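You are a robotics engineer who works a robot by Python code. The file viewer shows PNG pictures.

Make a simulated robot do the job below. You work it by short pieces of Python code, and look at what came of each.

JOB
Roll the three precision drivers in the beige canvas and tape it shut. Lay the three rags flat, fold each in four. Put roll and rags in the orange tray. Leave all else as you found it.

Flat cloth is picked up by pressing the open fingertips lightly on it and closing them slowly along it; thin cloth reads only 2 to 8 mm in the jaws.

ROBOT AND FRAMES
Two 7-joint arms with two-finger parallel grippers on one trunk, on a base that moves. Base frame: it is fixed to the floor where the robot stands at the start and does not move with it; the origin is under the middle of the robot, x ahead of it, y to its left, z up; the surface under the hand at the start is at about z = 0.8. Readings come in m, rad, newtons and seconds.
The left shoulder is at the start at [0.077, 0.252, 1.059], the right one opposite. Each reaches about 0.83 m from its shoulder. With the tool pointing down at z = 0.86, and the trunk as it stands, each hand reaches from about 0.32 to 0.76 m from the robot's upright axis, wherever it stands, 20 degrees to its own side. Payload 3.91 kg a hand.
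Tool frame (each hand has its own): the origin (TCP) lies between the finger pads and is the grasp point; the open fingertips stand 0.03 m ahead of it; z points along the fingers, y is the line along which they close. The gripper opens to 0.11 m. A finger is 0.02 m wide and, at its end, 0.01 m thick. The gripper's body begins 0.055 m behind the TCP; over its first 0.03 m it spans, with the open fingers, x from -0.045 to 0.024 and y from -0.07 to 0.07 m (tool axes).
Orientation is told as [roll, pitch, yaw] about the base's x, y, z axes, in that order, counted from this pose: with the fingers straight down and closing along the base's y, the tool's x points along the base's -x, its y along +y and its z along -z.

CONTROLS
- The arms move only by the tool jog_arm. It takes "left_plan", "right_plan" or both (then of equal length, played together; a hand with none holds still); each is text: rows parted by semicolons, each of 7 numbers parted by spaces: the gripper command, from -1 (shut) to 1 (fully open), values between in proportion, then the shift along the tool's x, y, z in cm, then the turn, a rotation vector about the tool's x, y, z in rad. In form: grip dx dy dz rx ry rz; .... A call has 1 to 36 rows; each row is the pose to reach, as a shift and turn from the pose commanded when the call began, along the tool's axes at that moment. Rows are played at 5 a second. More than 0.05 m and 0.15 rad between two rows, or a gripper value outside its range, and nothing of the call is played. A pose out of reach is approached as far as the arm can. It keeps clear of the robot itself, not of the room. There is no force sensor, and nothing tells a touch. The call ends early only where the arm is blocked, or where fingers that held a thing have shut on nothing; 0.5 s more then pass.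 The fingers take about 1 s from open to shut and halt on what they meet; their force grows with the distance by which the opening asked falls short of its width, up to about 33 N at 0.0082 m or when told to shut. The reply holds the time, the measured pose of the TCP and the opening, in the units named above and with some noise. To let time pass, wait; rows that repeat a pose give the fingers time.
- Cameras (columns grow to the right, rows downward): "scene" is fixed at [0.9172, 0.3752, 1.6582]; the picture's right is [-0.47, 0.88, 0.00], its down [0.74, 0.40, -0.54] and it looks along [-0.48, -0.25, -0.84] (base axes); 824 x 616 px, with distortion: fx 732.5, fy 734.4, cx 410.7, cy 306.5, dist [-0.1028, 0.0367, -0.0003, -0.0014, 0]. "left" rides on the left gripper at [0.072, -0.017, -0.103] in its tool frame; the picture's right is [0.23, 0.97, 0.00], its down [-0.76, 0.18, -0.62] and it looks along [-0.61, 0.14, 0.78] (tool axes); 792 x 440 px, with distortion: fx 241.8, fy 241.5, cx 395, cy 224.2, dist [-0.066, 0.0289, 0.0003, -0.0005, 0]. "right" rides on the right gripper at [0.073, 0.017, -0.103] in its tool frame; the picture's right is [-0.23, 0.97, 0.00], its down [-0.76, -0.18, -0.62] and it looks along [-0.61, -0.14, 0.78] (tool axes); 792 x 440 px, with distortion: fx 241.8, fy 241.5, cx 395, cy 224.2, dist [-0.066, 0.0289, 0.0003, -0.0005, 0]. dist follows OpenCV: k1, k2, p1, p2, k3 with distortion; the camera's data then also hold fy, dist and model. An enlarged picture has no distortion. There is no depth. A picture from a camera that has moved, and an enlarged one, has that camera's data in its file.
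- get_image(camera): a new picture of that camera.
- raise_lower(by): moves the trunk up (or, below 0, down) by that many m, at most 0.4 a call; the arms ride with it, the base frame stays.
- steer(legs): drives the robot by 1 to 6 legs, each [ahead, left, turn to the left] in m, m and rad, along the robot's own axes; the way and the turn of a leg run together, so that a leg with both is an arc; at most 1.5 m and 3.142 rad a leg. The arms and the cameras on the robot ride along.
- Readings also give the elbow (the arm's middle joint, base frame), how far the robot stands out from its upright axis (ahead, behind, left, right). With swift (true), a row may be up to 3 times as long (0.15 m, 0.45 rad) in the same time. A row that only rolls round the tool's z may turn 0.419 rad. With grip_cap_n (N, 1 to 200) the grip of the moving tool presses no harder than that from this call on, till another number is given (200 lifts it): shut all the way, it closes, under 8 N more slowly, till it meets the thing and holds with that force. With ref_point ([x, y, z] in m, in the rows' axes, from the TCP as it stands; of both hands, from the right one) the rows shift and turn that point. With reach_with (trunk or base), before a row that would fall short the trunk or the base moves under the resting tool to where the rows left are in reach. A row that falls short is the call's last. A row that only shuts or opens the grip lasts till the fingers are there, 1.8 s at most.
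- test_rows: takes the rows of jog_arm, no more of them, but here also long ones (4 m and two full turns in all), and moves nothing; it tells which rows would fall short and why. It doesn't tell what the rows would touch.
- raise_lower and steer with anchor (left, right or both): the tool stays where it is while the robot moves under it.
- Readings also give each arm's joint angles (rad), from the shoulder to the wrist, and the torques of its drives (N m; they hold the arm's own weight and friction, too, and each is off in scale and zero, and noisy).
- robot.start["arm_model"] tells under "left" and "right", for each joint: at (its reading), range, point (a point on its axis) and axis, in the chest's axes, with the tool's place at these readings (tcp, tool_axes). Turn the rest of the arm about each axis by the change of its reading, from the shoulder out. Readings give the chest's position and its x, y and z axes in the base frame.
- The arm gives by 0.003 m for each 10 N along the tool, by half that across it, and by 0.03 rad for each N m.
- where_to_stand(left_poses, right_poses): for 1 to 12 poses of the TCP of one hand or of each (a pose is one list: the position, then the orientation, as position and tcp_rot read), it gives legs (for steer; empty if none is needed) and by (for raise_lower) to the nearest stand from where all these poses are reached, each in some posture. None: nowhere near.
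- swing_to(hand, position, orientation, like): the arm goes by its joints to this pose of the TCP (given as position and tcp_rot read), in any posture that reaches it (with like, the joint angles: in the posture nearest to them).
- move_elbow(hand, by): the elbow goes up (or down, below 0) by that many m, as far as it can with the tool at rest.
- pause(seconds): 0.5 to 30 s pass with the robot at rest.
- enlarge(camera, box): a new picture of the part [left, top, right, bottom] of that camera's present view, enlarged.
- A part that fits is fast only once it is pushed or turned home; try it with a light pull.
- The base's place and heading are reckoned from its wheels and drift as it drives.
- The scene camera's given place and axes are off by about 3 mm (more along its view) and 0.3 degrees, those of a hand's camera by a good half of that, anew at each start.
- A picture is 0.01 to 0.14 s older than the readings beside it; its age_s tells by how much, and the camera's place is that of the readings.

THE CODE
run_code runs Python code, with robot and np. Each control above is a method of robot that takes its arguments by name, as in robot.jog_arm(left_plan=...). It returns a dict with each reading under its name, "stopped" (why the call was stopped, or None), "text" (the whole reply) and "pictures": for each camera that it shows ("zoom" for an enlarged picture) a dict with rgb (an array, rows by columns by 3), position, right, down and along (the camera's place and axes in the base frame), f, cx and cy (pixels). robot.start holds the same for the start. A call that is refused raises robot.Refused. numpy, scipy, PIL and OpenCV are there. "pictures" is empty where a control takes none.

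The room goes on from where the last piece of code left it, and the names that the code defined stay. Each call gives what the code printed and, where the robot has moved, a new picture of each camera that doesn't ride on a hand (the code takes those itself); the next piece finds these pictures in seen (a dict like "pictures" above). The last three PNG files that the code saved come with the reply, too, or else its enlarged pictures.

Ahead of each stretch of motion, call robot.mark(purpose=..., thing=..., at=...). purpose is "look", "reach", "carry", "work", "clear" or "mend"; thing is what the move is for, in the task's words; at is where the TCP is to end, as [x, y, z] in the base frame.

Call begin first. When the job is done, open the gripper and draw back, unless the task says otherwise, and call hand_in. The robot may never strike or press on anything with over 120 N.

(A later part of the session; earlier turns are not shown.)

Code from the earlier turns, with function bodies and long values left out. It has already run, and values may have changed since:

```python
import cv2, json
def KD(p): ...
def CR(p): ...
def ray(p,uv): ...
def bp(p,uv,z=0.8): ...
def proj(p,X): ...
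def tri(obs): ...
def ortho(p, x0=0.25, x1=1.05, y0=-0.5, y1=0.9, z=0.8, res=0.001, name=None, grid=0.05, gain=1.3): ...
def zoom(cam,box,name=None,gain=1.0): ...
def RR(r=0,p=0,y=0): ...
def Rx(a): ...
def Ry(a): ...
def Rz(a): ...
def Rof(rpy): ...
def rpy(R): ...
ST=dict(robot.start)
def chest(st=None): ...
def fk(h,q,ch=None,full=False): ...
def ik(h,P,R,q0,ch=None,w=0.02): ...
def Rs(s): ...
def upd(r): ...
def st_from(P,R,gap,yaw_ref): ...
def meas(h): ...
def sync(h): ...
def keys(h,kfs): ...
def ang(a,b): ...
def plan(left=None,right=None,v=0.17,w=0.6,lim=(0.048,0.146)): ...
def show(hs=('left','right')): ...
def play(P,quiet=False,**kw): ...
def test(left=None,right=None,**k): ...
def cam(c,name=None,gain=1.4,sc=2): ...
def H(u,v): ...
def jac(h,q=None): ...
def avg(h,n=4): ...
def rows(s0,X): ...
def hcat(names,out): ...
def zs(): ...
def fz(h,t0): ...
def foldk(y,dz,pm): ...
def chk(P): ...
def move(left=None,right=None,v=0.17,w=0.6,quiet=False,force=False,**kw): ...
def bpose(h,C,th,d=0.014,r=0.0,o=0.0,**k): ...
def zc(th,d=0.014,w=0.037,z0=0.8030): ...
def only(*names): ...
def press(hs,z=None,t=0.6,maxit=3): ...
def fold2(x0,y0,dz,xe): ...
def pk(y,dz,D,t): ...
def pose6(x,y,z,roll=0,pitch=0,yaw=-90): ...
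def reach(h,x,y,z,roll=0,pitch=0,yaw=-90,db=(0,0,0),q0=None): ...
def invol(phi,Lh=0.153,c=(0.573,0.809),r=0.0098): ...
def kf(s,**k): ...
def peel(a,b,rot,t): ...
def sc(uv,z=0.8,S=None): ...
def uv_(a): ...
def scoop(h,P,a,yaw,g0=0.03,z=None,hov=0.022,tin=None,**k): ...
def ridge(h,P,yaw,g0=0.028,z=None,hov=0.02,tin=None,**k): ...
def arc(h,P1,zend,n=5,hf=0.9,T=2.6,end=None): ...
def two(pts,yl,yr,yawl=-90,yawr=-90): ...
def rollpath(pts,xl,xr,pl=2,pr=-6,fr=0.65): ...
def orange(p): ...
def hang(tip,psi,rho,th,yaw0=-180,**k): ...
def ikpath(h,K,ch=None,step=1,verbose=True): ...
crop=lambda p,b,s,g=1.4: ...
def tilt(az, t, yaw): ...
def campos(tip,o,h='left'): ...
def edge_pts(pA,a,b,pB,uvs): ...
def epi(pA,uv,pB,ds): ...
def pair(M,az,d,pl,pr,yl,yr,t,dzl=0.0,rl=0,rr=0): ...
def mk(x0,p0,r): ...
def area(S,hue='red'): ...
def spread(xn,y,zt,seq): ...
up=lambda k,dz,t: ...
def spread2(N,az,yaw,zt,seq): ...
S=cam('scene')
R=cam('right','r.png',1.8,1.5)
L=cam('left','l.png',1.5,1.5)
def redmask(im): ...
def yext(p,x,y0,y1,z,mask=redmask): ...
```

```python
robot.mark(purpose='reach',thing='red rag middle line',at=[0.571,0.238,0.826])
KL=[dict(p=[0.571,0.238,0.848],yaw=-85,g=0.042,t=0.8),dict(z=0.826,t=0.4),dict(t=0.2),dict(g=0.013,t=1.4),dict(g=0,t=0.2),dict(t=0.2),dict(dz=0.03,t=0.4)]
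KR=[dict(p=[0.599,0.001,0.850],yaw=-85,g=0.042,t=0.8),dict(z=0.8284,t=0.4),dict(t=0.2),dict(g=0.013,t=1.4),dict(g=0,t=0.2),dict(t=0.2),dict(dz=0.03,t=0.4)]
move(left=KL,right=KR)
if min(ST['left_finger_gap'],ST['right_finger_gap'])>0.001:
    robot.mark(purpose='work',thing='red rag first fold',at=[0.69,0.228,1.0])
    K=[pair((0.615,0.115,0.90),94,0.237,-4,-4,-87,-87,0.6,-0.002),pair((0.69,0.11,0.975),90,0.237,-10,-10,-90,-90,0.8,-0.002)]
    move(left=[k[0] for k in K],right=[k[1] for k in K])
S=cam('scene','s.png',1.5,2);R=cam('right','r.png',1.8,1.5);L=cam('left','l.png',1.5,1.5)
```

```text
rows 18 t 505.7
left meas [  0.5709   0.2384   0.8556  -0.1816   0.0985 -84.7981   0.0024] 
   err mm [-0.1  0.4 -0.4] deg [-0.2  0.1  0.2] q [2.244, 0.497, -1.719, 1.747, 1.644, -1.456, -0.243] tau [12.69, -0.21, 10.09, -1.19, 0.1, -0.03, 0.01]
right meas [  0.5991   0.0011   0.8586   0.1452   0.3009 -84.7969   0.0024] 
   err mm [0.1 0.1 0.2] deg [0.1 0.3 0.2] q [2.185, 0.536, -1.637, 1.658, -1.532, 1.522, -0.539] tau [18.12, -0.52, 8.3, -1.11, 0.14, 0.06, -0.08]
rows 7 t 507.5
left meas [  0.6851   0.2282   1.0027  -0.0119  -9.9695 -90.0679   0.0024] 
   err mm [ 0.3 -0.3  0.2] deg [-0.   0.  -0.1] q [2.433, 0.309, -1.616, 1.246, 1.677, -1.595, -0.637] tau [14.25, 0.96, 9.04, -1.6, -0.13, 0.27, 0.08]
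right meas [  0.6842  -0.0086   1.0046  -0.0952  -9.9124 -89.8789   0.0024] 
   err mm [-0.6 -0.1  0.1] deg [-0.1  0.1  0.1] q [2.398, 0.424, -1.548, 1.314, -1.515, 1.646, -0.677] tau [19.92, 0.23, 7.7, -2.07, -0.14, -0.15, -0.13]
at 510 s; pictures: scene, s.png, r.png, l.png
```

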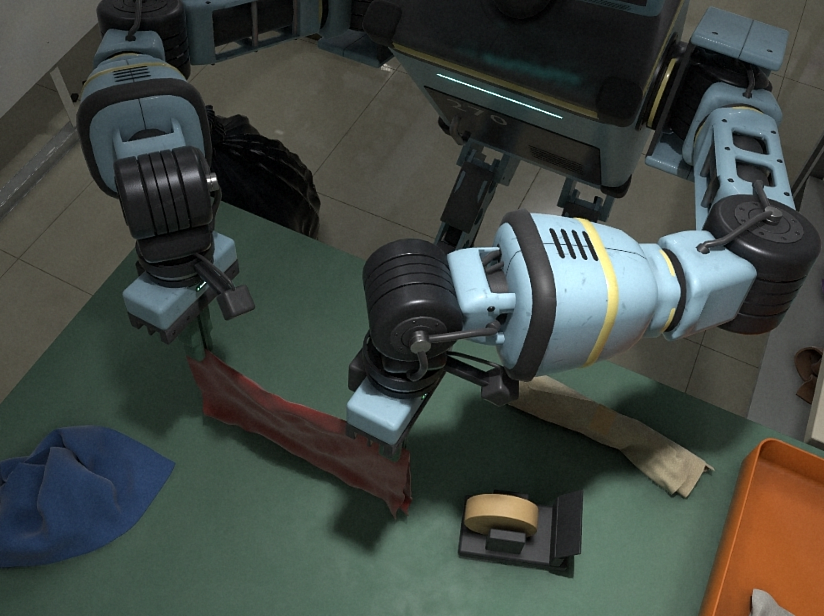

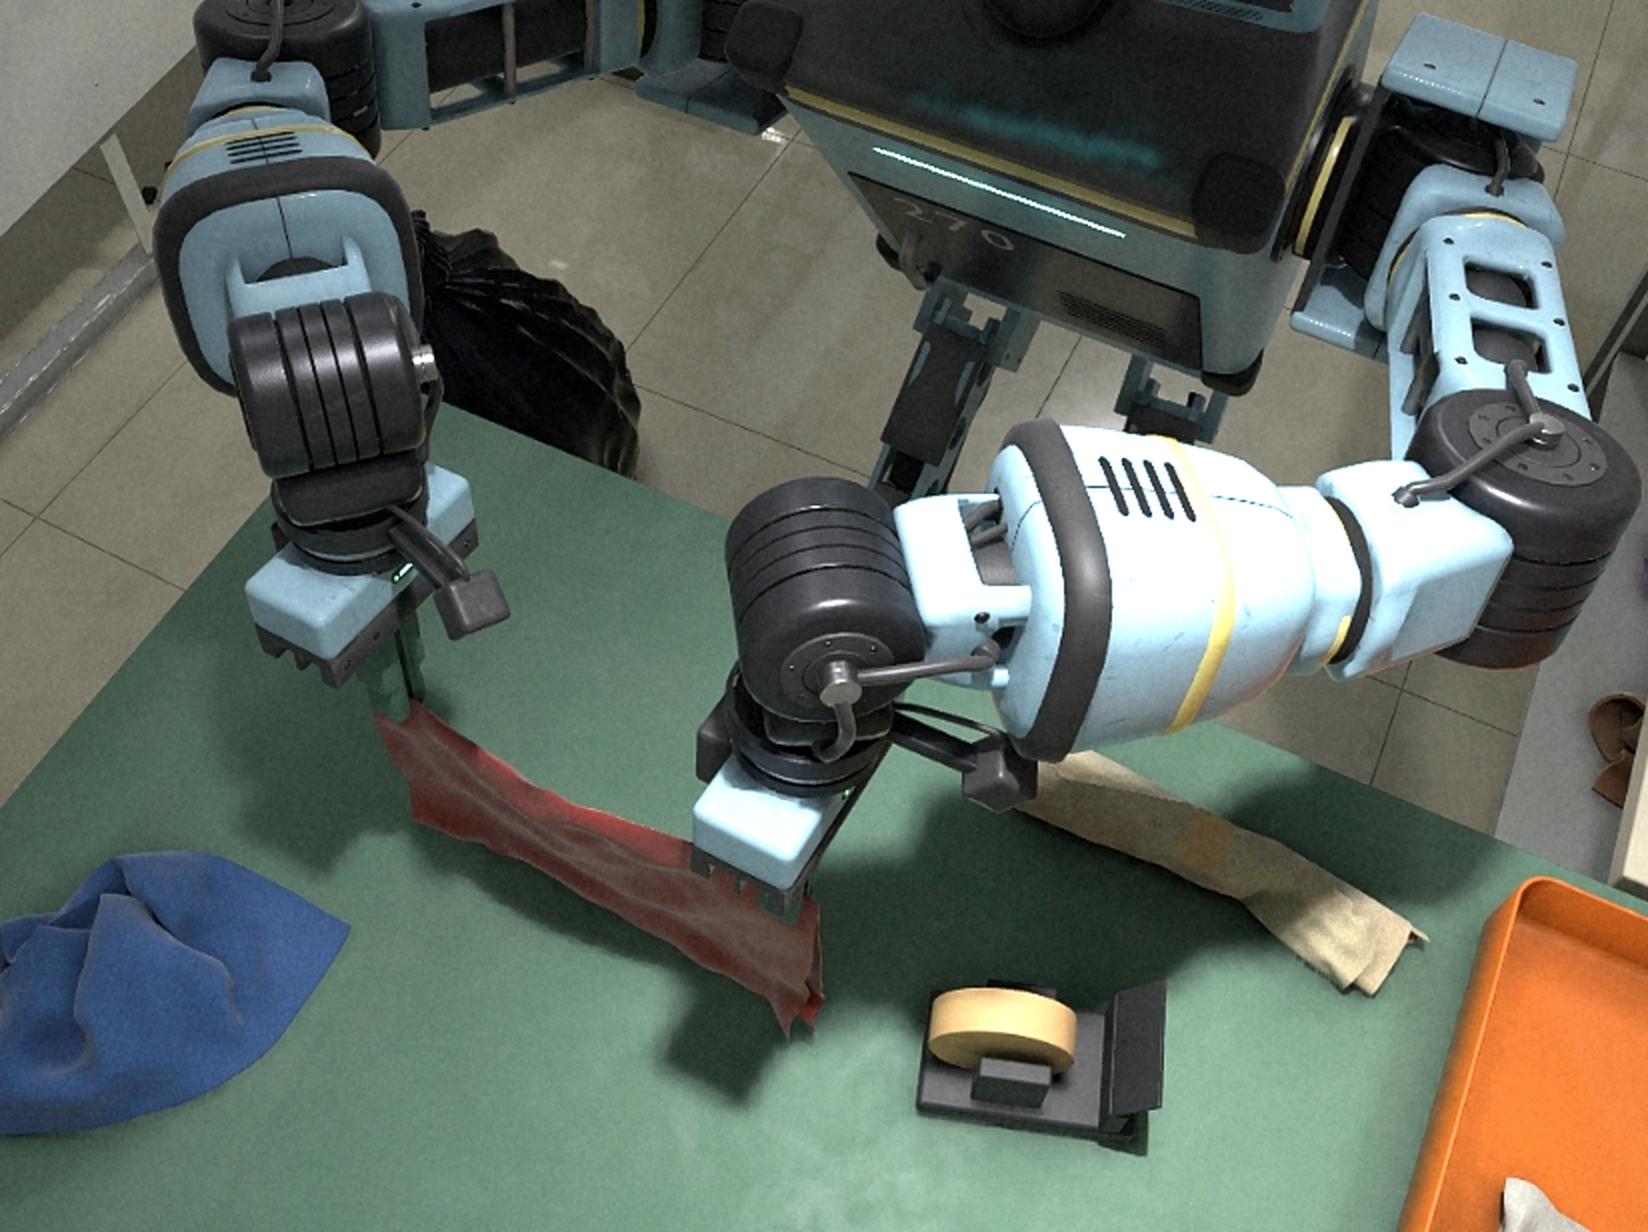

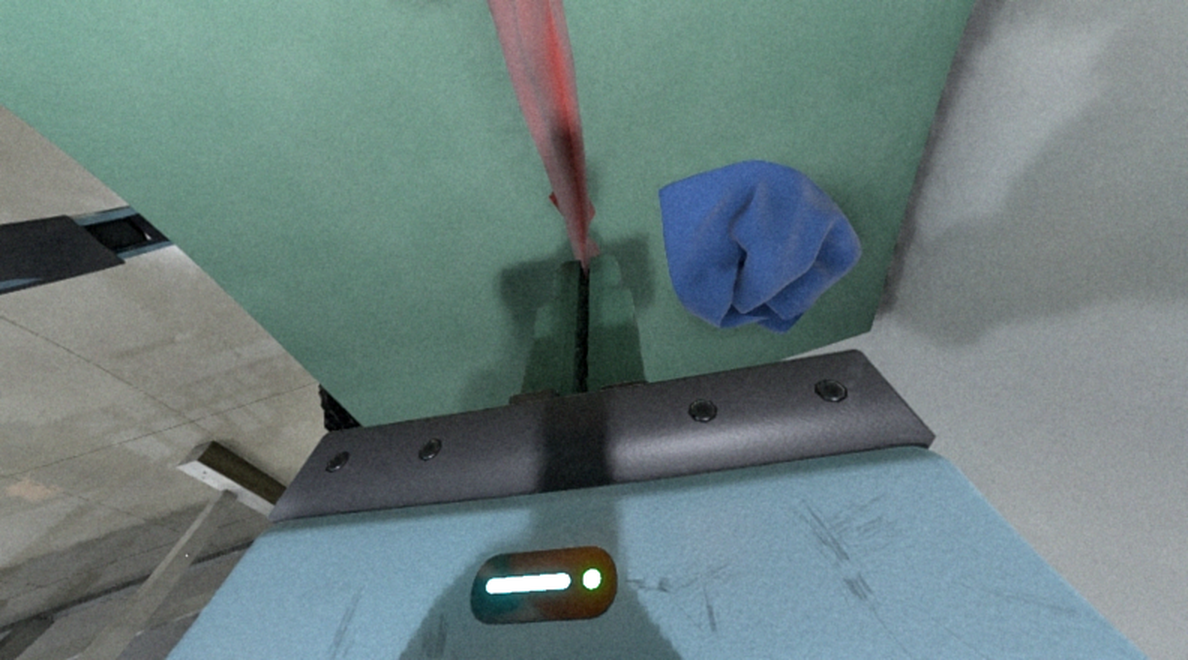

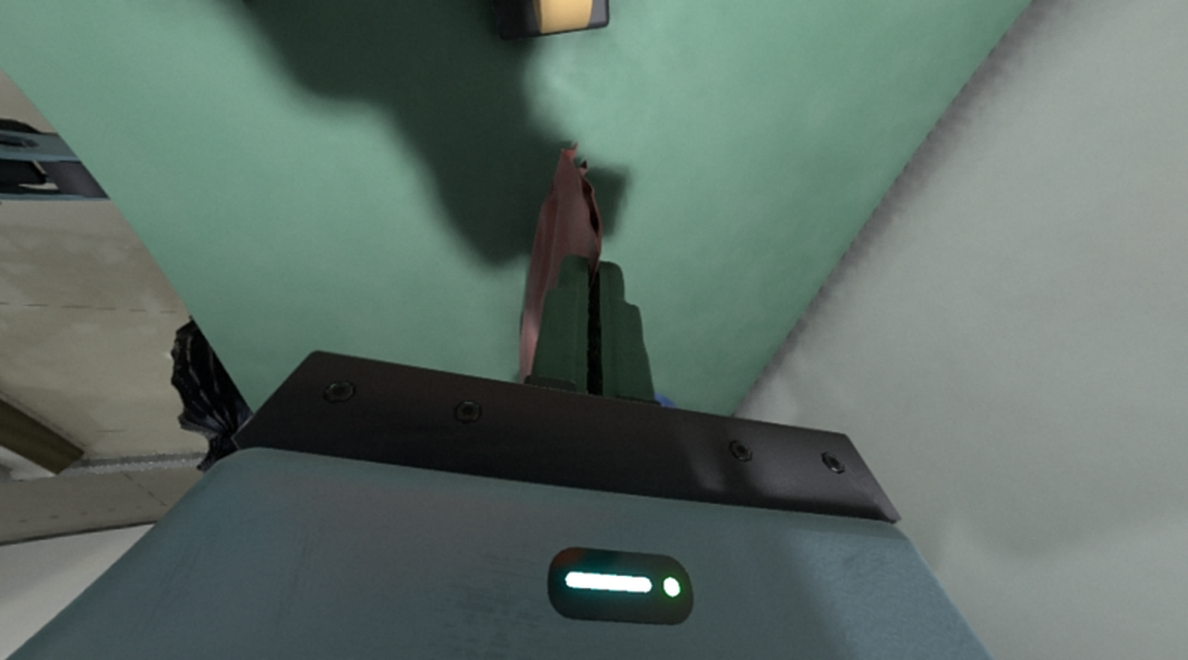

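```python
KL,KR=two([(0.662,0.945,-16,0.4),(0.572,0.857,-26,1.0),(0.527,0.82,-33,0.6),(0.503,0.811,-36,0.4)],0.2285,-0.0085)
robot.mark(purpose='work',thing='red rag first fold',at=[0.485,0.2285,0.834])
move(left=KL,right=KR)
S=cam('scene','s.png',1.5,2);R=cam('right','r.png',1.8,1.5);L=cam('left','l.png',1.5,1.5)
```

```text
rows 12 t 512.7
left meas [  0.4849   0.2281   0.8333  -0.0274 -35.8099 -90.1359   0.0024] 
   err mm [-0.5 -0.4 -0.2] deg [-0.   0.2 -0.1] q [2.253, 0.487, -1.922, 2.395, 0.829, -1.541, 0.431] tau [10.22, -0.12, 8.32, -0.3, -0.31, -0.26, -0.02]
right meas [  0.4848  -0.0083   0.8354   0.0602 -35.8098 -89.9165   0.0024] 
   err mm [-0.6  0.2  0.1] deg [0.1 0.2 0.1] q [2.155, 0.693, -1.84, 2.475, -2.381, 1.566, 0.281] tau [13.39, -0.74, 6.42, -0.29, -0.45, 0.15, -0.06]
at 513 s; pictures: scene, s.png, r.png, l.png
```

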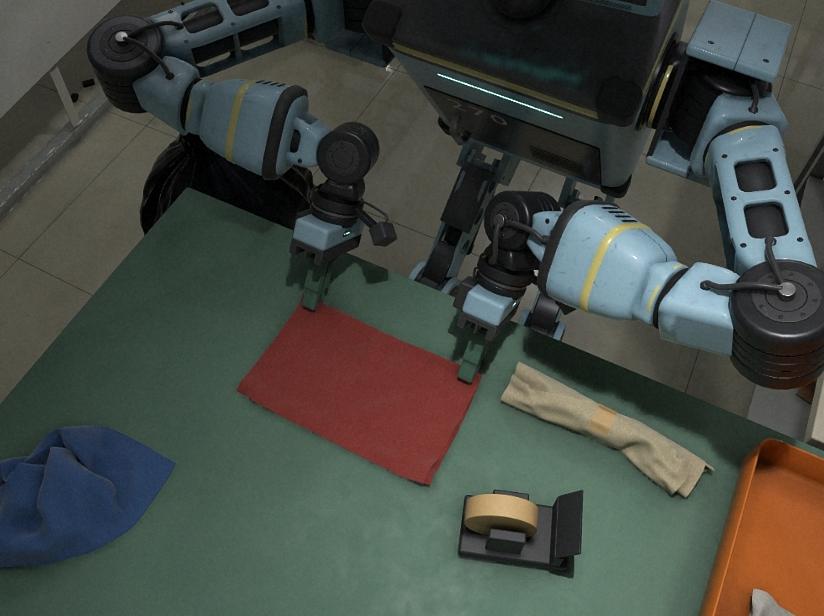

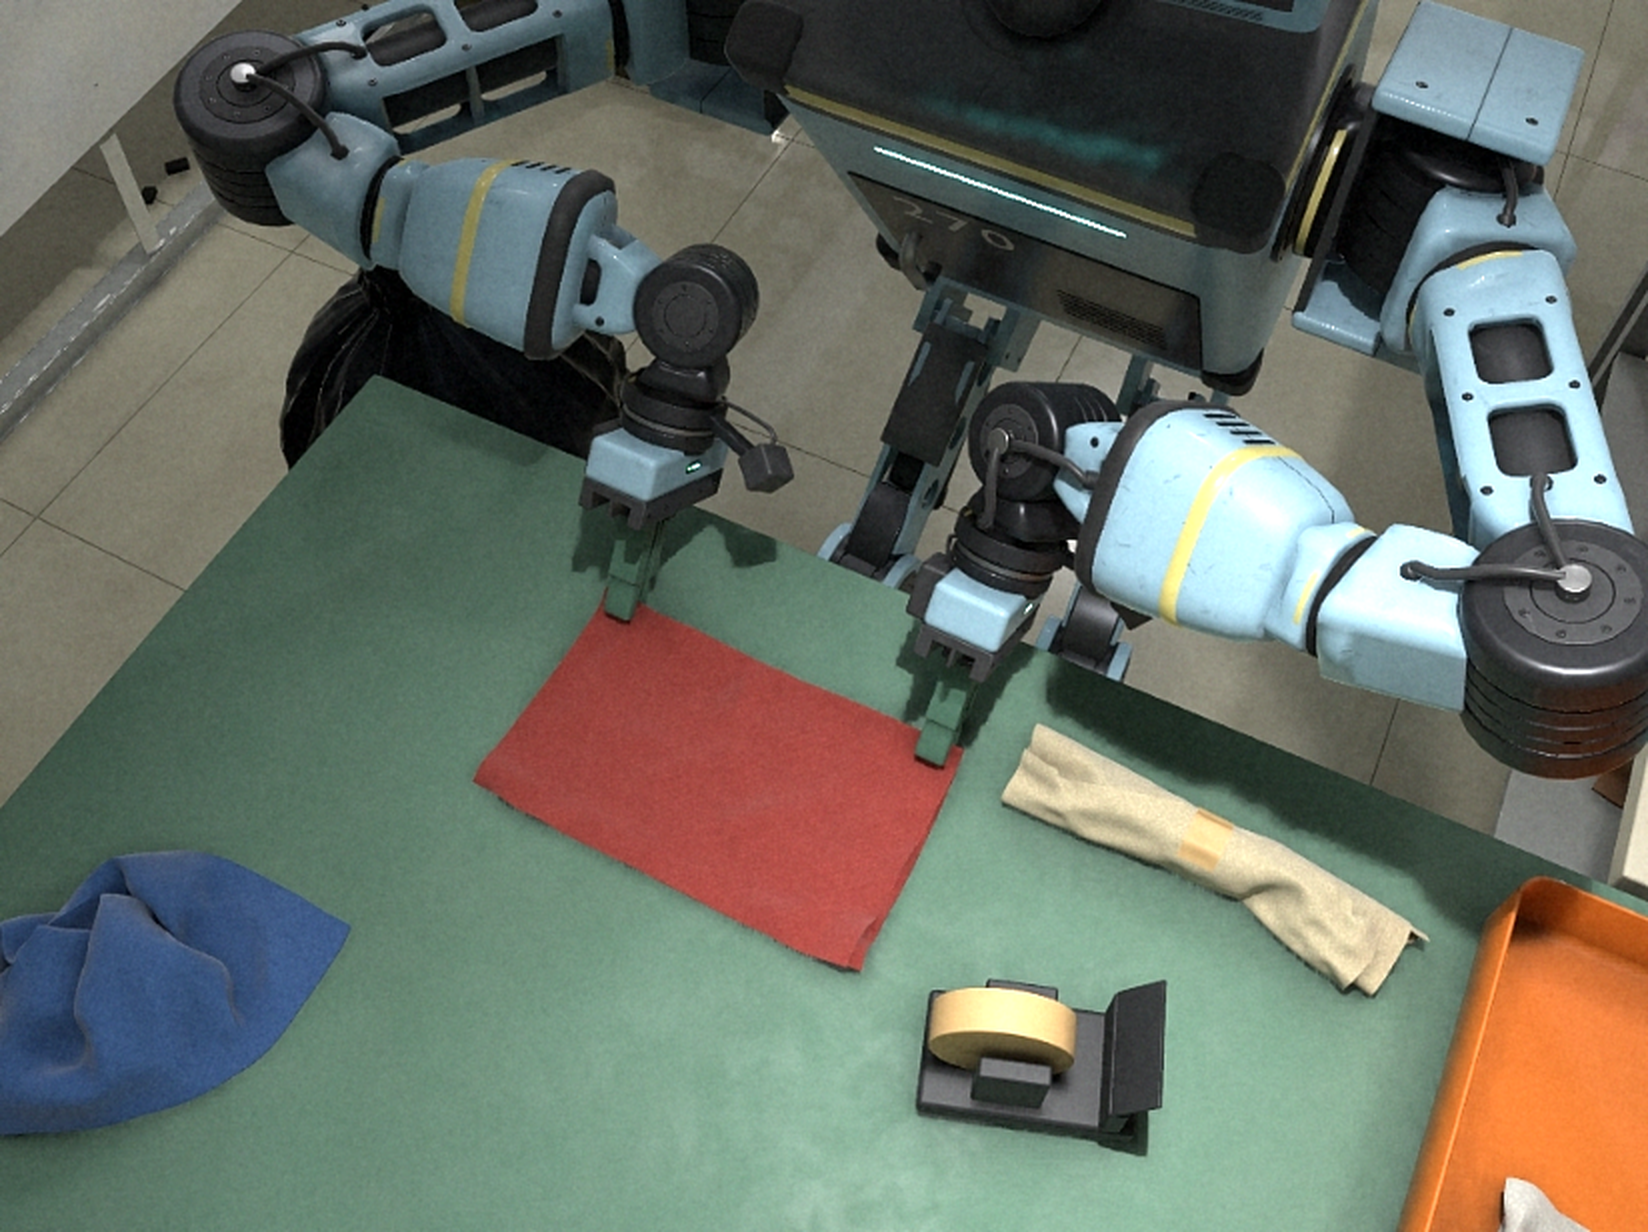

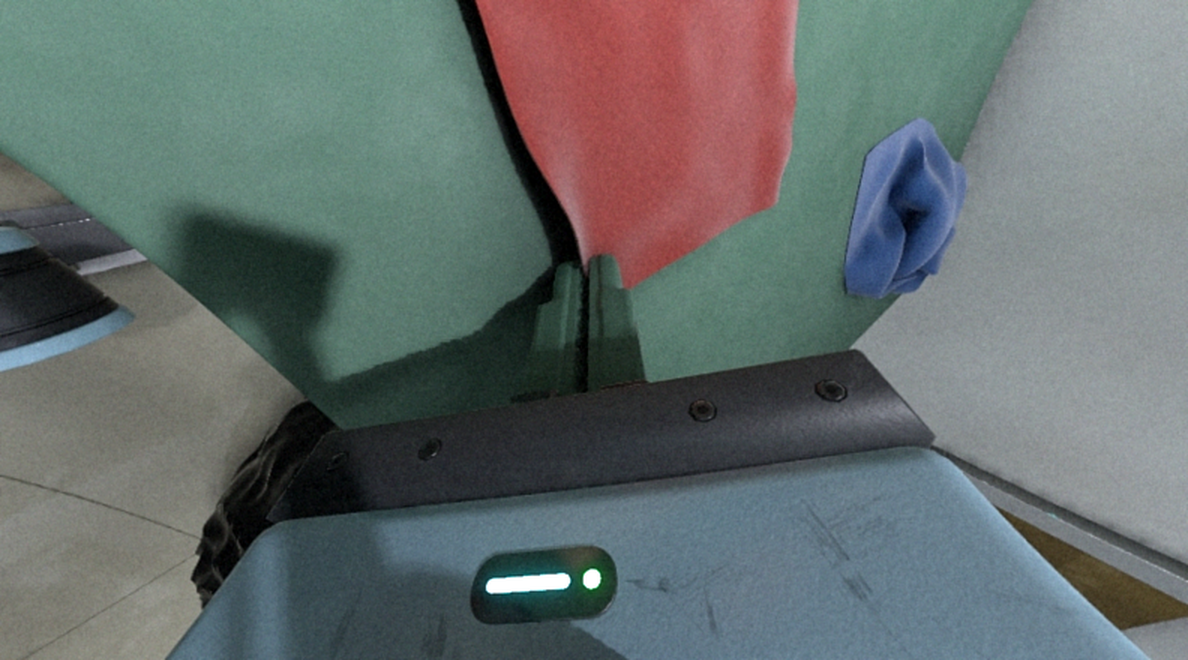

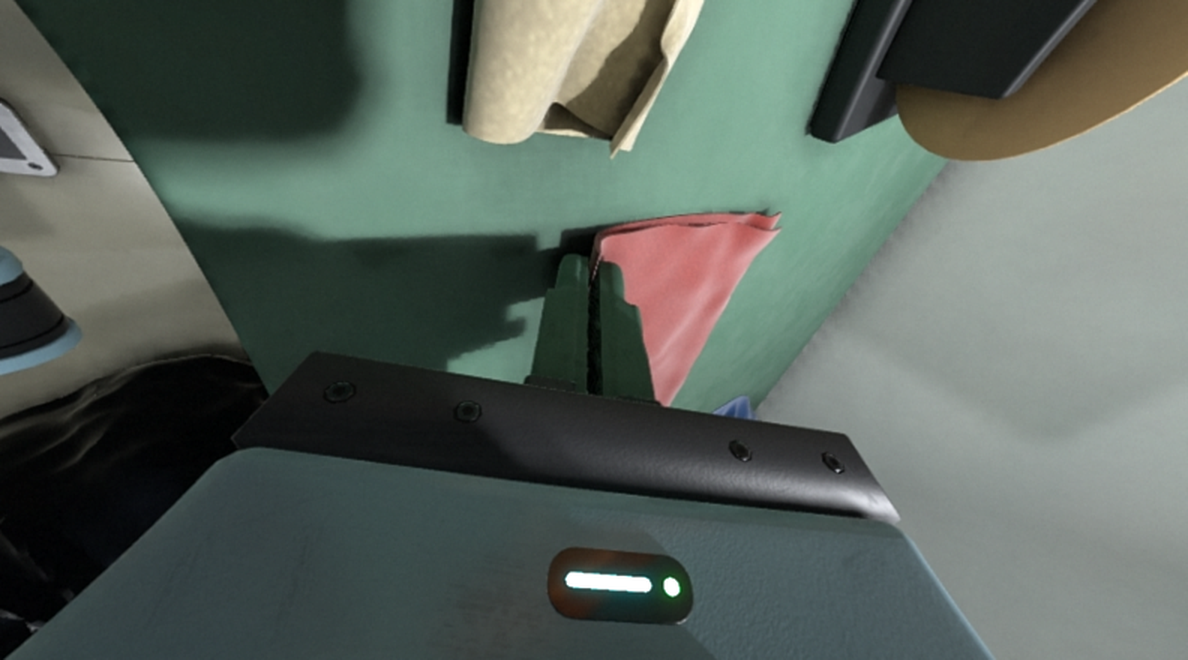

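```python
robot.mark(purpose='clear',thing='red rag first fold',at=[0.47,0.2285,0.87])
rel=[dict(g=0.015,dz=0.001,t=0.4),dict(dx=-0.016,dz=0.002,t=0.4),dict(dz=0.035,dx=-0.002,t=0.4)]
move(left=rel,right=rel,quiet=True)
robot.mark(purpose='reach',thing='red rag second fold',at=[0.628,0.11,0.87])
KL=[dict(p=[0.57,0.22,0.90],pitch=-12,yaw=-135,g=0.04,t=1.2),dict(p=[0.628,0.16,0.885],pitch=2,yaw=-180,g=0.052,t=1.2)]
KR=[dict(p=[0.49,0.01,0.90],pitch=-18,yaw=-45,g=0.04,t=1.2),dict(p=[0.50,0.05,0.885],pitch=-4,yaw=0,g=0.052,t=1.2)]
test(left=KL,right=KR)
move(left=KL,right=KR)
S=cam('scene','s.png',1.5,1.5);R=cam('right');L=cam('left')
ortho(R,0.45,0.70,-0.06,0.28,z=0.803,res=0.0004,name='a.png',grid=0.02,gain=2.2);
ortho(L,0.45,0.70,-0.06,0.28,z=0.801,res=0.0004,name='b.png',grid=0.02,gain=2.0);
```

```text
right hand would fall short: row 4, 5, 6 (row 4: joint 4 at its end (1 is at the shoulder); short by 0.004 m and 0.0 rad; the last pose is in reach with the trunk moved by 0.05 m; with reach_with the robot looks for a place from which the rows are in reach)
Traceback (most recent call last):
  File "code200", line 3, in <module>
    move(left=rel,right=rel,quiet=True)
    ~~~~^^^^^^^^^^^^^^^^^^^^^^^^^^^^^^^
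  File "code26", line 12, in move
    if 'short' in t: print(t);raise RuntimeError('out of reach, nothing moved')
                              ^^^^^^^^^^^^^^^^^^^^^^^^^^^^^^^^^^^^^^^^^^^^^^^^^
RuntimeError: out of reach, nothing moved
at 513 s; pictures: scene
```

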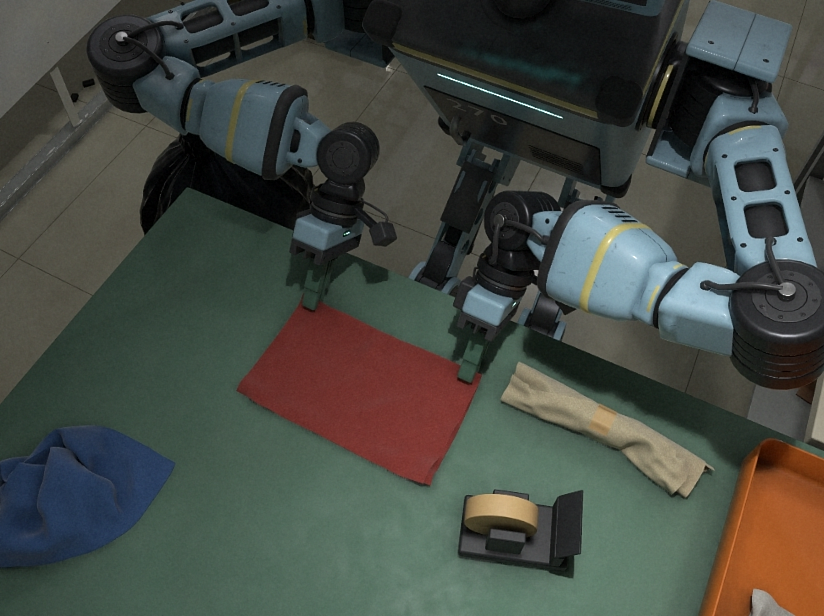

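```python
KL,KR=two([(0.502,0.812,-35,0.4),(0.486,0.813,-29,0.4),(0.484,0.85,-25,0.4)],0.2285,-0.0085)
KL[0]['g']=KR[0]['g']=0.015
KL+=[dict(p=[0.56,0.22,0.90],pitch=-10,yaw=-135,g=0.04,t=1.2),dict(p=[0.628,0.16,0.885],pitch=2,yaw=-180,g=0.052,t=1.2)]
KR+=[dict(p=[0.49,0.01,0.90],pitch=-14,yaw=-45,g=0.04,t=1.2),dict(p=[0.50,0.05,0.885],pitch=-4,yaw=0,g=0.052,t=1.2)]
robot.mark(purpose='clear',thing='red rag first fold',at=[0.47,0.2285,0.875])
move(left=KL[:3],right=KR[:3],quiet=True)
robot.mark(purpose='reach',thing='red rag second fold',at=[0.628,0.11,0.87])
move(left=KL[3:],right=KR[3:])
S=cam('scene','s.png',1.5,1.5);R=cam('right');L=cam('left')
ortho(R,0.45,0.70,-0.06,0.28,z=0.803,res=0.0004,name='a.png',grid=0.02,gain=2.2);
ortho(L,0.45,0.70,-0.06,0.28,z=0.801,res=0.0004,name='b.png',grid=0.02,gain=2.0);
```

```text
rows 15 t 517.9
left meas [   0.6281    0.1595    0.885     0.0068    1.8907 -180.2057    0.0526] 
   err mm [ 0.1 -0.5  0. ] deg [ 0.  -0.1 -0.2] q [2.258, 0.192, -1.681, 1.3, 1.733, -1.532, -2.049] tau [14.01, 1.11, 9.18, -1.07, 0.02, 0.15, 0.1]
right meas [ 0.4995  0.0497  0.885  -0.016  -4.0107 -0.2286  0.0514] 
   err mm [-0.5 -0.3  0. ] deg [-0.  -0.  -0.2] q [2.29, 0.508, -1.663, 2.037, -1.536, 1.492, -1.613] tau [16.29, 0.21, 8.06, -1.45, 0.06, 0.06, -0.05]
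at 518 s; pictures: scene, s.png, a.png, b.png
```

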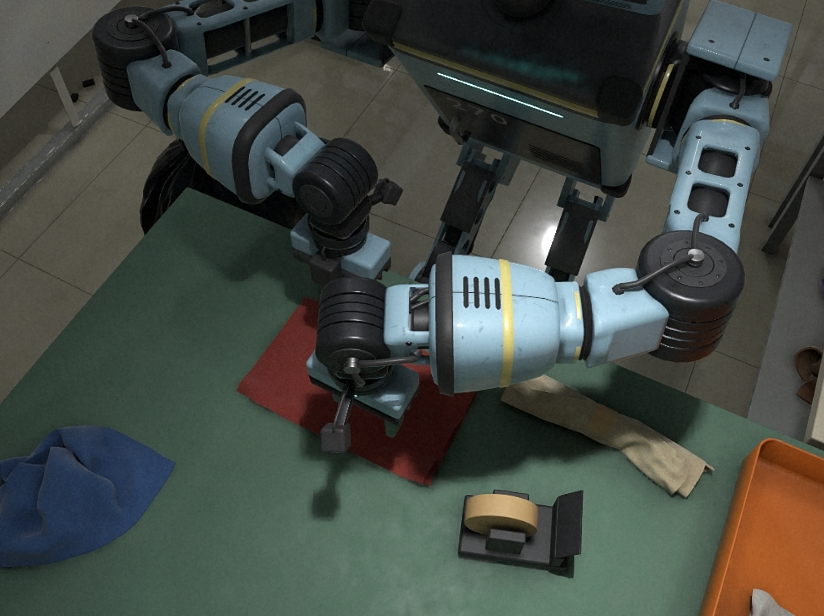

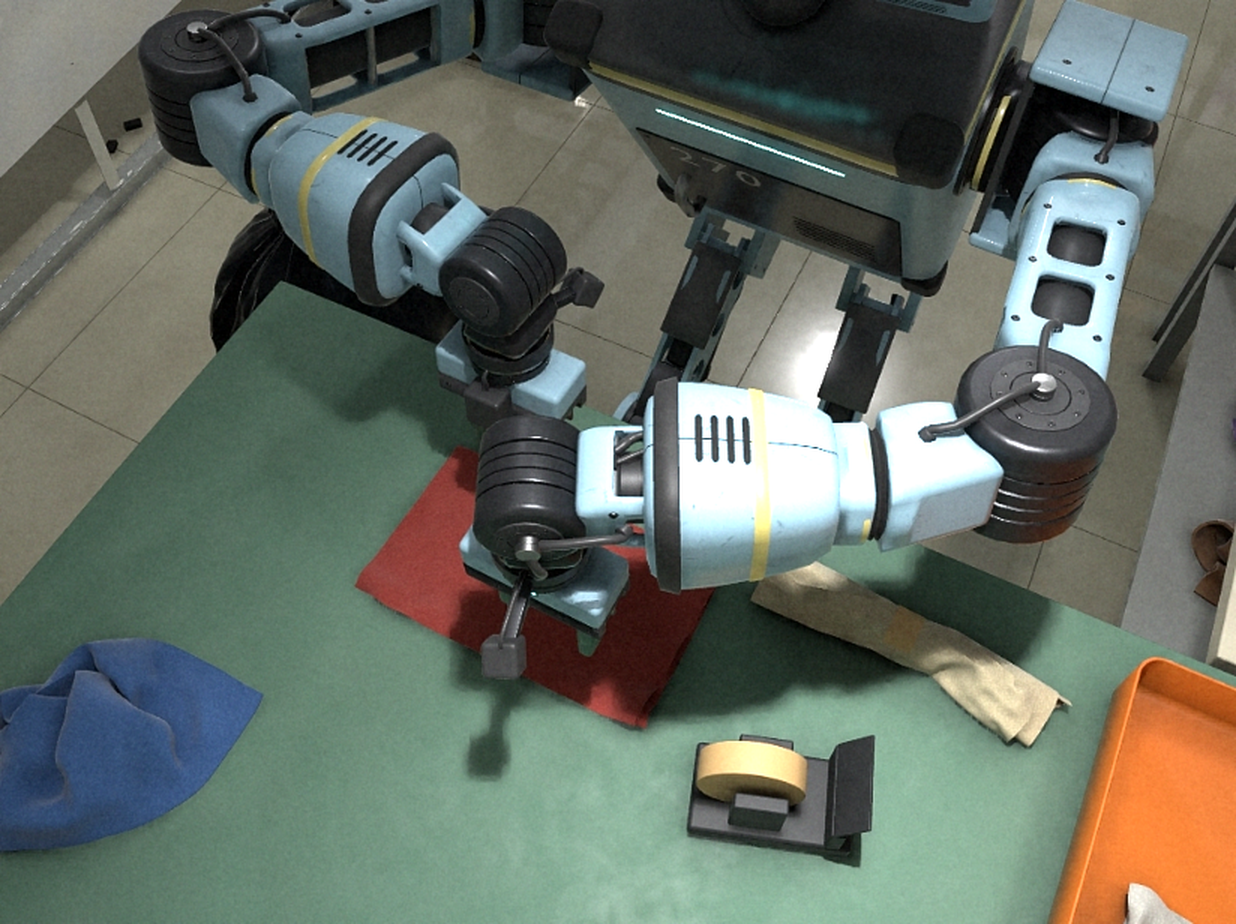

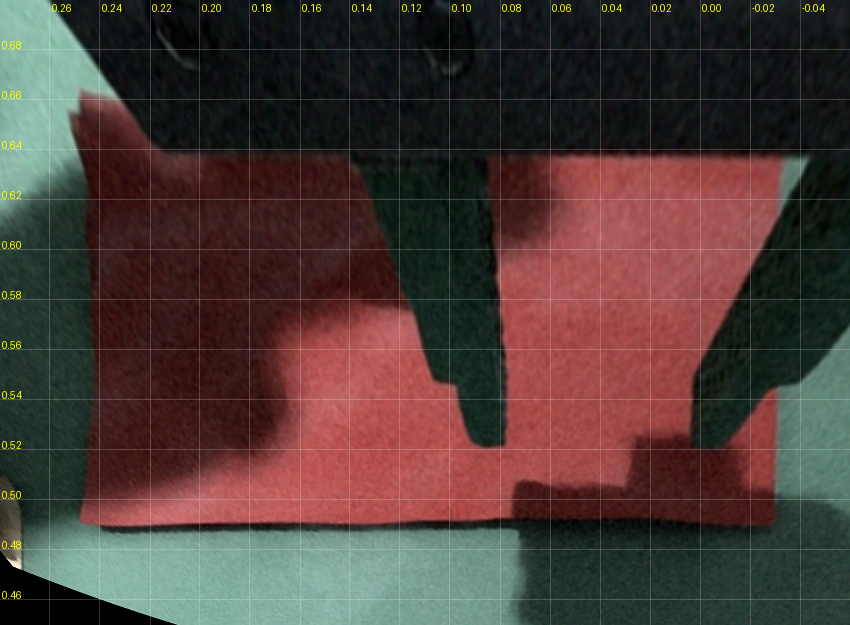

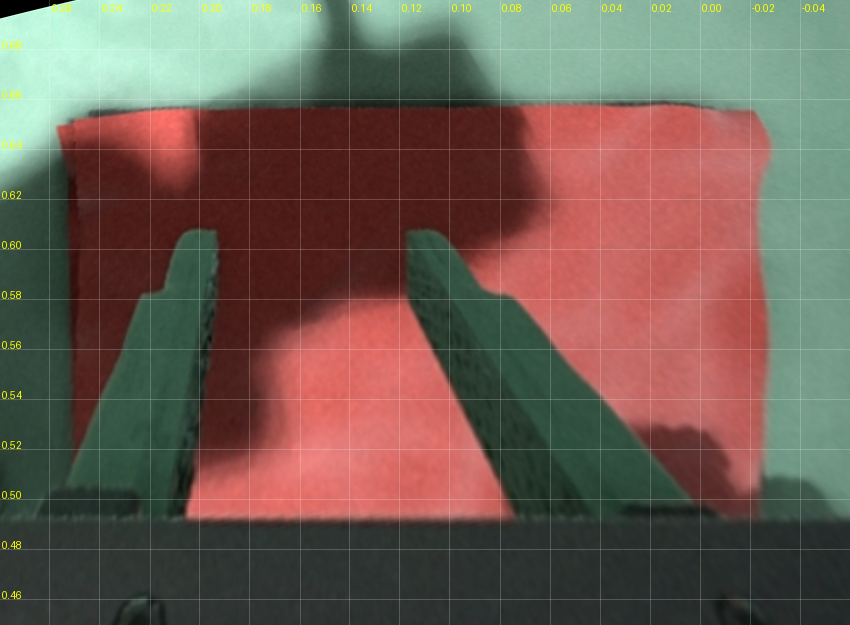

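```python
KL=[dict(tip=[0.623,0.1125,0.82],pitch=2,t=0.8),dict(tip=[0.623,0.1125,0.7972],t=0.4),dict(t=0.2),dict(g=0.014,t=1.8),dict(g=0,t=0.2),dict(t=0.2),dict(dz=0.03,t=0.4)]
KR=[dict(tip=[0.507,0.1085,0.822],pitch=-3,t=0.8),dict(tip=[0.507,0.1085,0.7998],t=0.4),dict(t=0.2),dict(g=0.014,t=1.8),dict(g=0,t=0.2),dict(t=0.2),dict(dz=0.03,t=0.4)]
UL,UR=rollpath([(0.085,0.89,0,0.6),(0.015,0.942,-14,0.8)],0.623,0.507)
test(left=KL+UL,right=KR+UR)
robot.mark(purpose='reach',thing='red rag second fold',at=[0.624,0.1125,0.827])
move(left=KL,right=KR)
S=cam('scene','s.png',1.5,1.5);R=cam('right','r.png',1.8,1.5);L=cam('left','l.png',1.5,1.5)
```

```text
27 rows: every row is in reach
rows 20 t 524.4
left meas [   0.6243    0.1122    0.8575   -0.1153    1.7761 -179.9767    0.0034] 
   err mm [ 0.3 -0.3  0.3] deg [-0.1 -0.2  0. ] q [2.22, 0.061, -1.712, 1.199, 1.723, -1.484, -2.021] tau [13.96, 1.08, 9.28, -1.24, 0.07, -0.03, 0.05]
right meas [ 0.5053  0.1086  0.8603 -0.2173 -2.9803  0.2289  0.0084] 
   err mm [-0.1  0.1  0.5] deg [-0.2  0.   0.2] q [2.243, 0.323, -1.686, 1.89, -1.559, 1.464, -1.578] tau [16.67, 0.47, 8.17, -1.13, 0.16, 0.13, -0.08]
at 525 s; pictures: scene, s.png, r.png, l.png
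```

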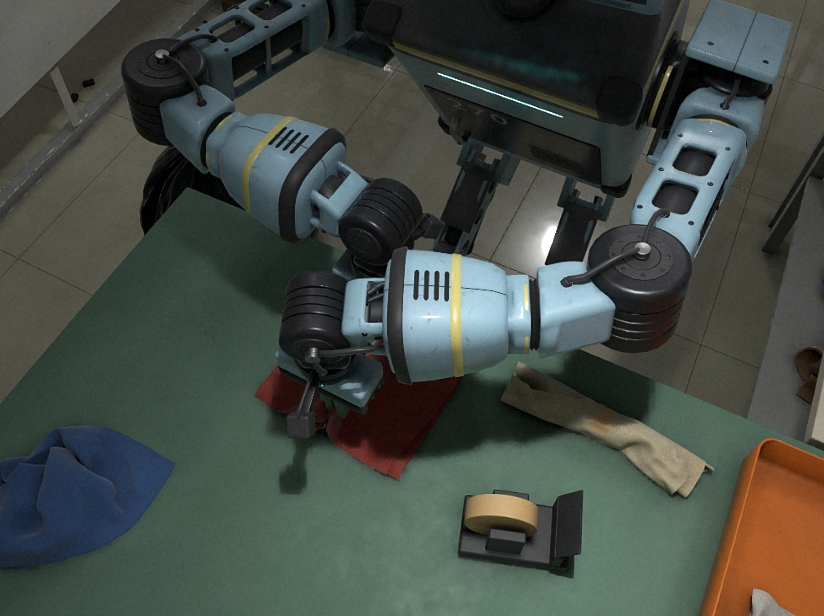

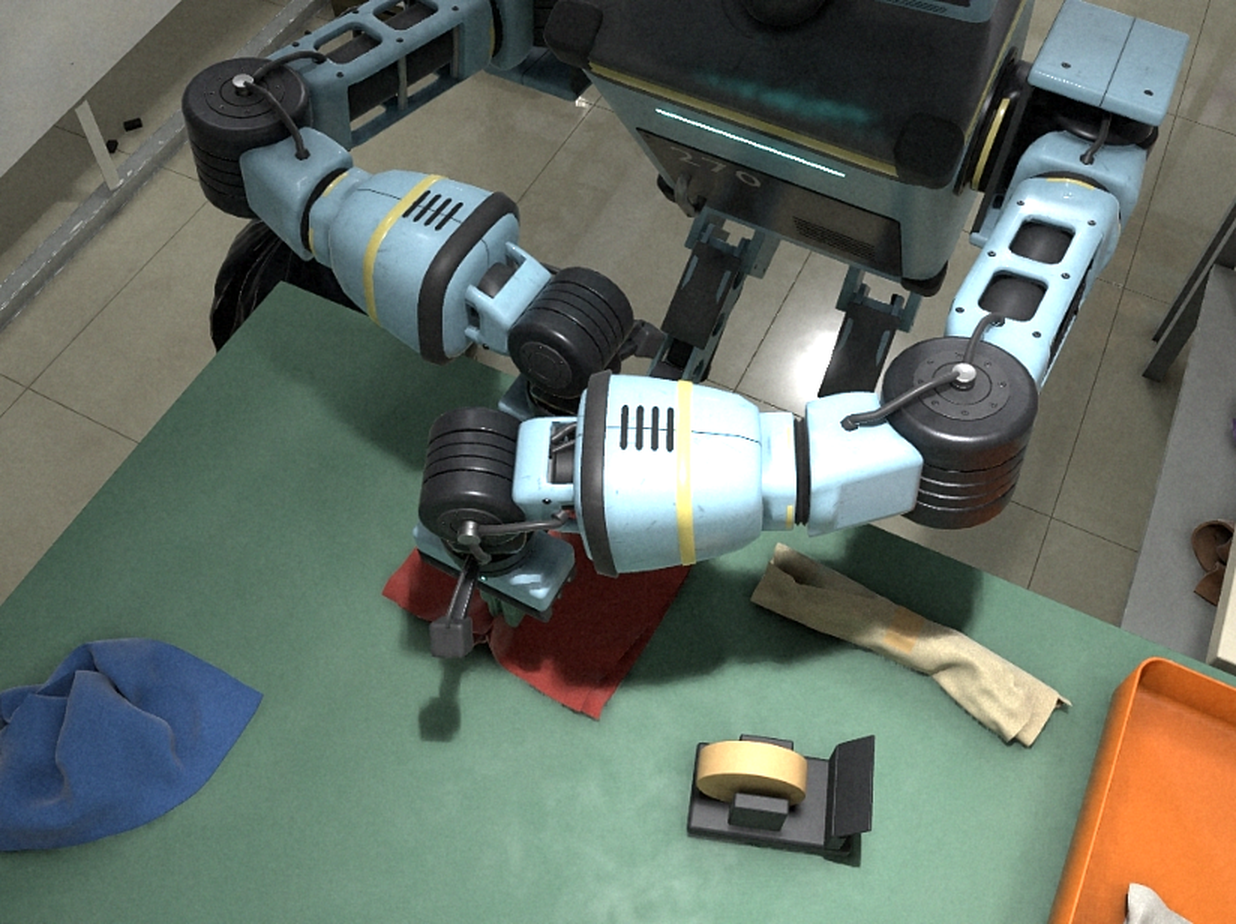

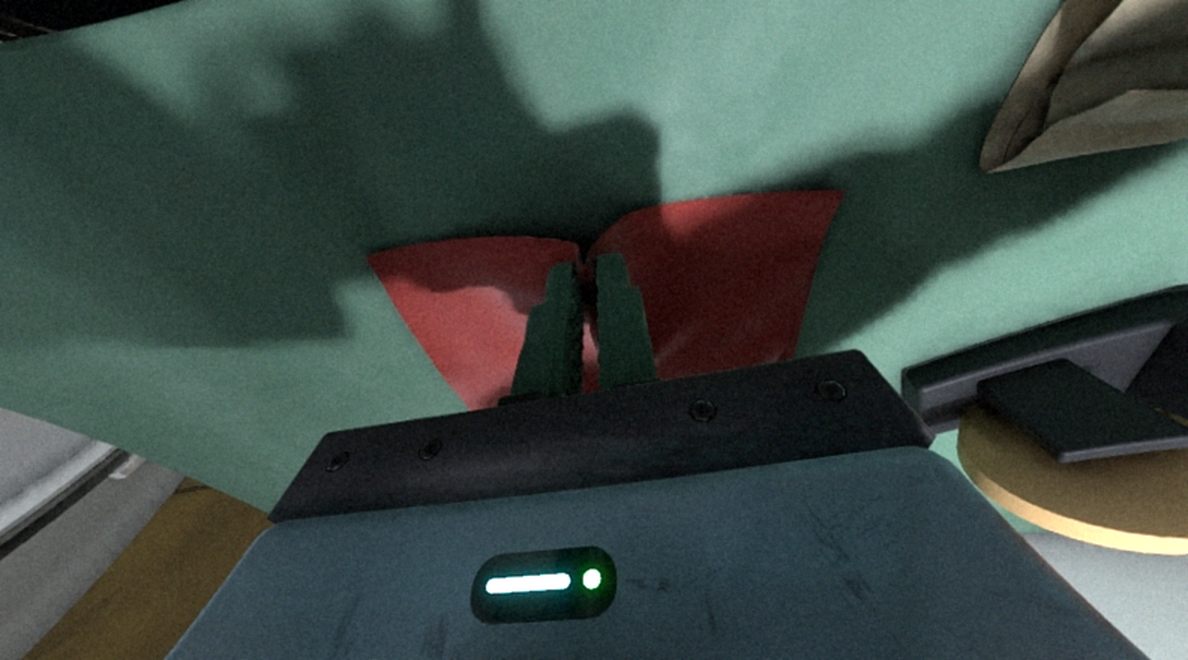

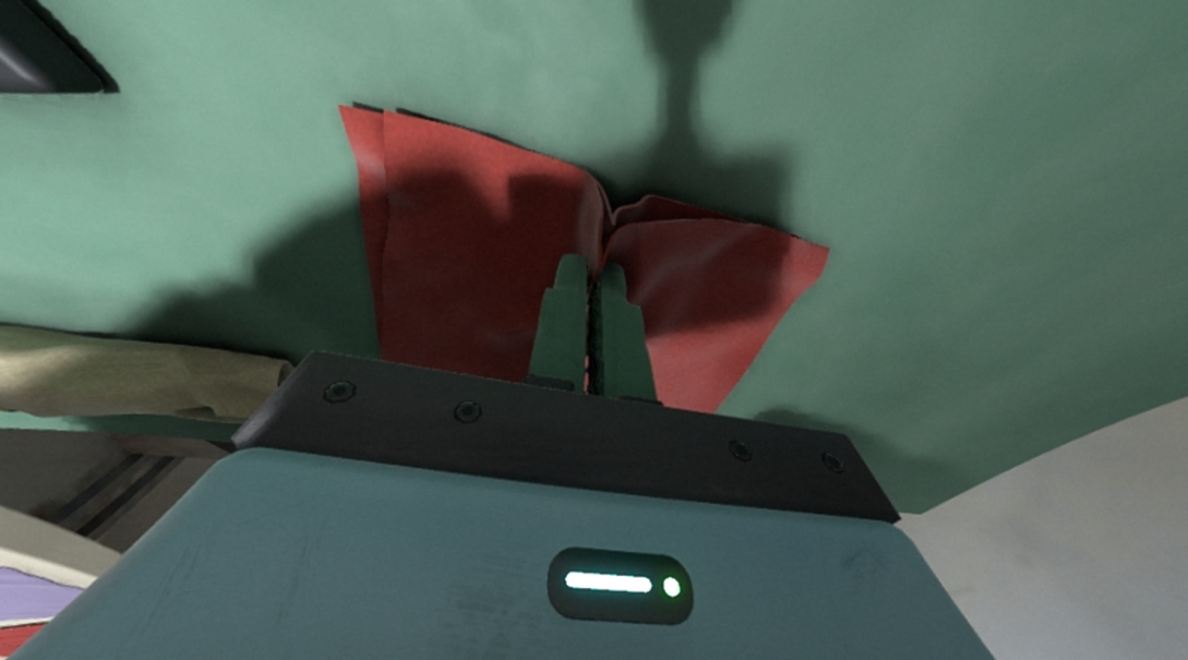

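```python
Z6=zoom('left',(345,100,465,200),'z3.png',3.0);Z=zoom('scene',(290,385,380,460),'z.png',3.0)
```

```text
at 525 s; pictures: z3.png, z.png
```

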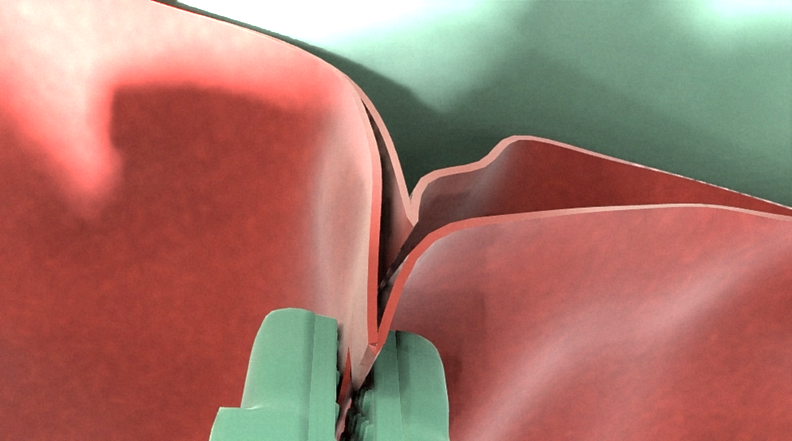

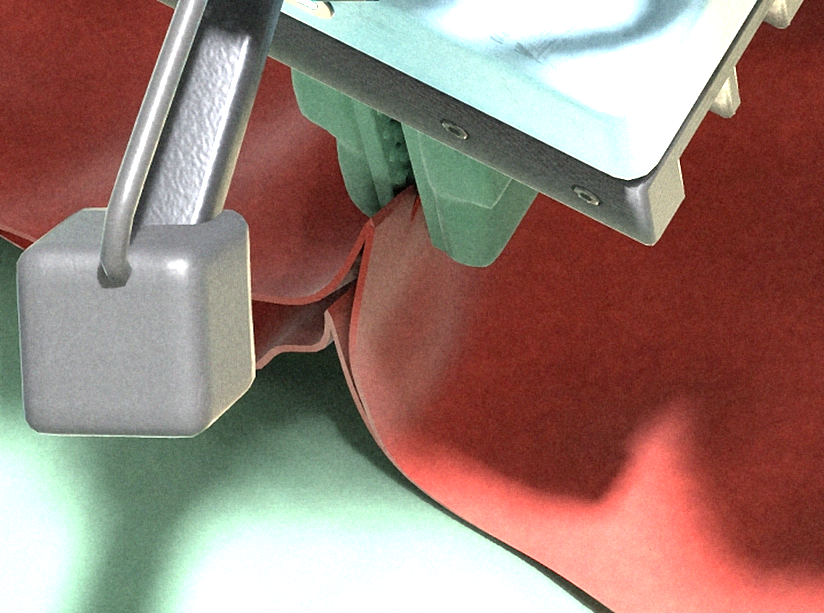

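```python
robot.mark(purpose='mend',thing='red rag second fold',at=[0.626,0.111,0.827])
KL=[dict(tip=[0.624,0.1115,0.815],t=0.4),dict(g=0.046,t=0.6),dict(tip=[0.625,0.111,0.7968],t=0.4),dict(t=0.2),dict(g=0.014,t=1.4),dict(g=0,t=0.2),dict(t=0.2),dict(dz=0.03,t=0.4)]
KR=[dict(tip=[0.507,0.1085,0.815],t=0.4),dict(t=0.6),dict(tip=[0.507,0.1085,0.809],t=0.4),dict(t=0.2),dict(t=1.4),dict(t=0.2),dict(t=0.2),dict(dz=0.021,t=0.4)]
move(left=KL,right=KR)
Z6=zoom('left',(200,50,570,260),'z3.png',2.0);Z=zoom('scene',(240,360,440,500),'z.png',2.4)
```

```text
rows 19 t 530.4
left meas [   0.6261    0.1105    0.8558    0.003     1.8908 -180.0912    0.0101] 
   err mm [ 0.1 -0.5 -1. ] deg [ 0.  -0.1 -0.1] q [2.22, 0.049, -1.719, 1.176, 1.728, -1.484, -2.032] tau [14.78, 0.52, 9.22, -1.39, 0.12, -0.07, 0.06]
right meas [ 0.505   0.1083  0.8599 -0.1602 -2.9227  0.2289  0.0084] 
   err mm [-0.4 -0.2 -0.1] deg [-0.2  0.1  0.2] q [2.239, 0.323, -1.682, 1.892, -1.562, 1.468, -1.578] tau [17.33, 0.39, 8.66, -1.38, 0.2, 0.15, -0.08]
at 531 s; pictures: scene, z3.png, z.png
```

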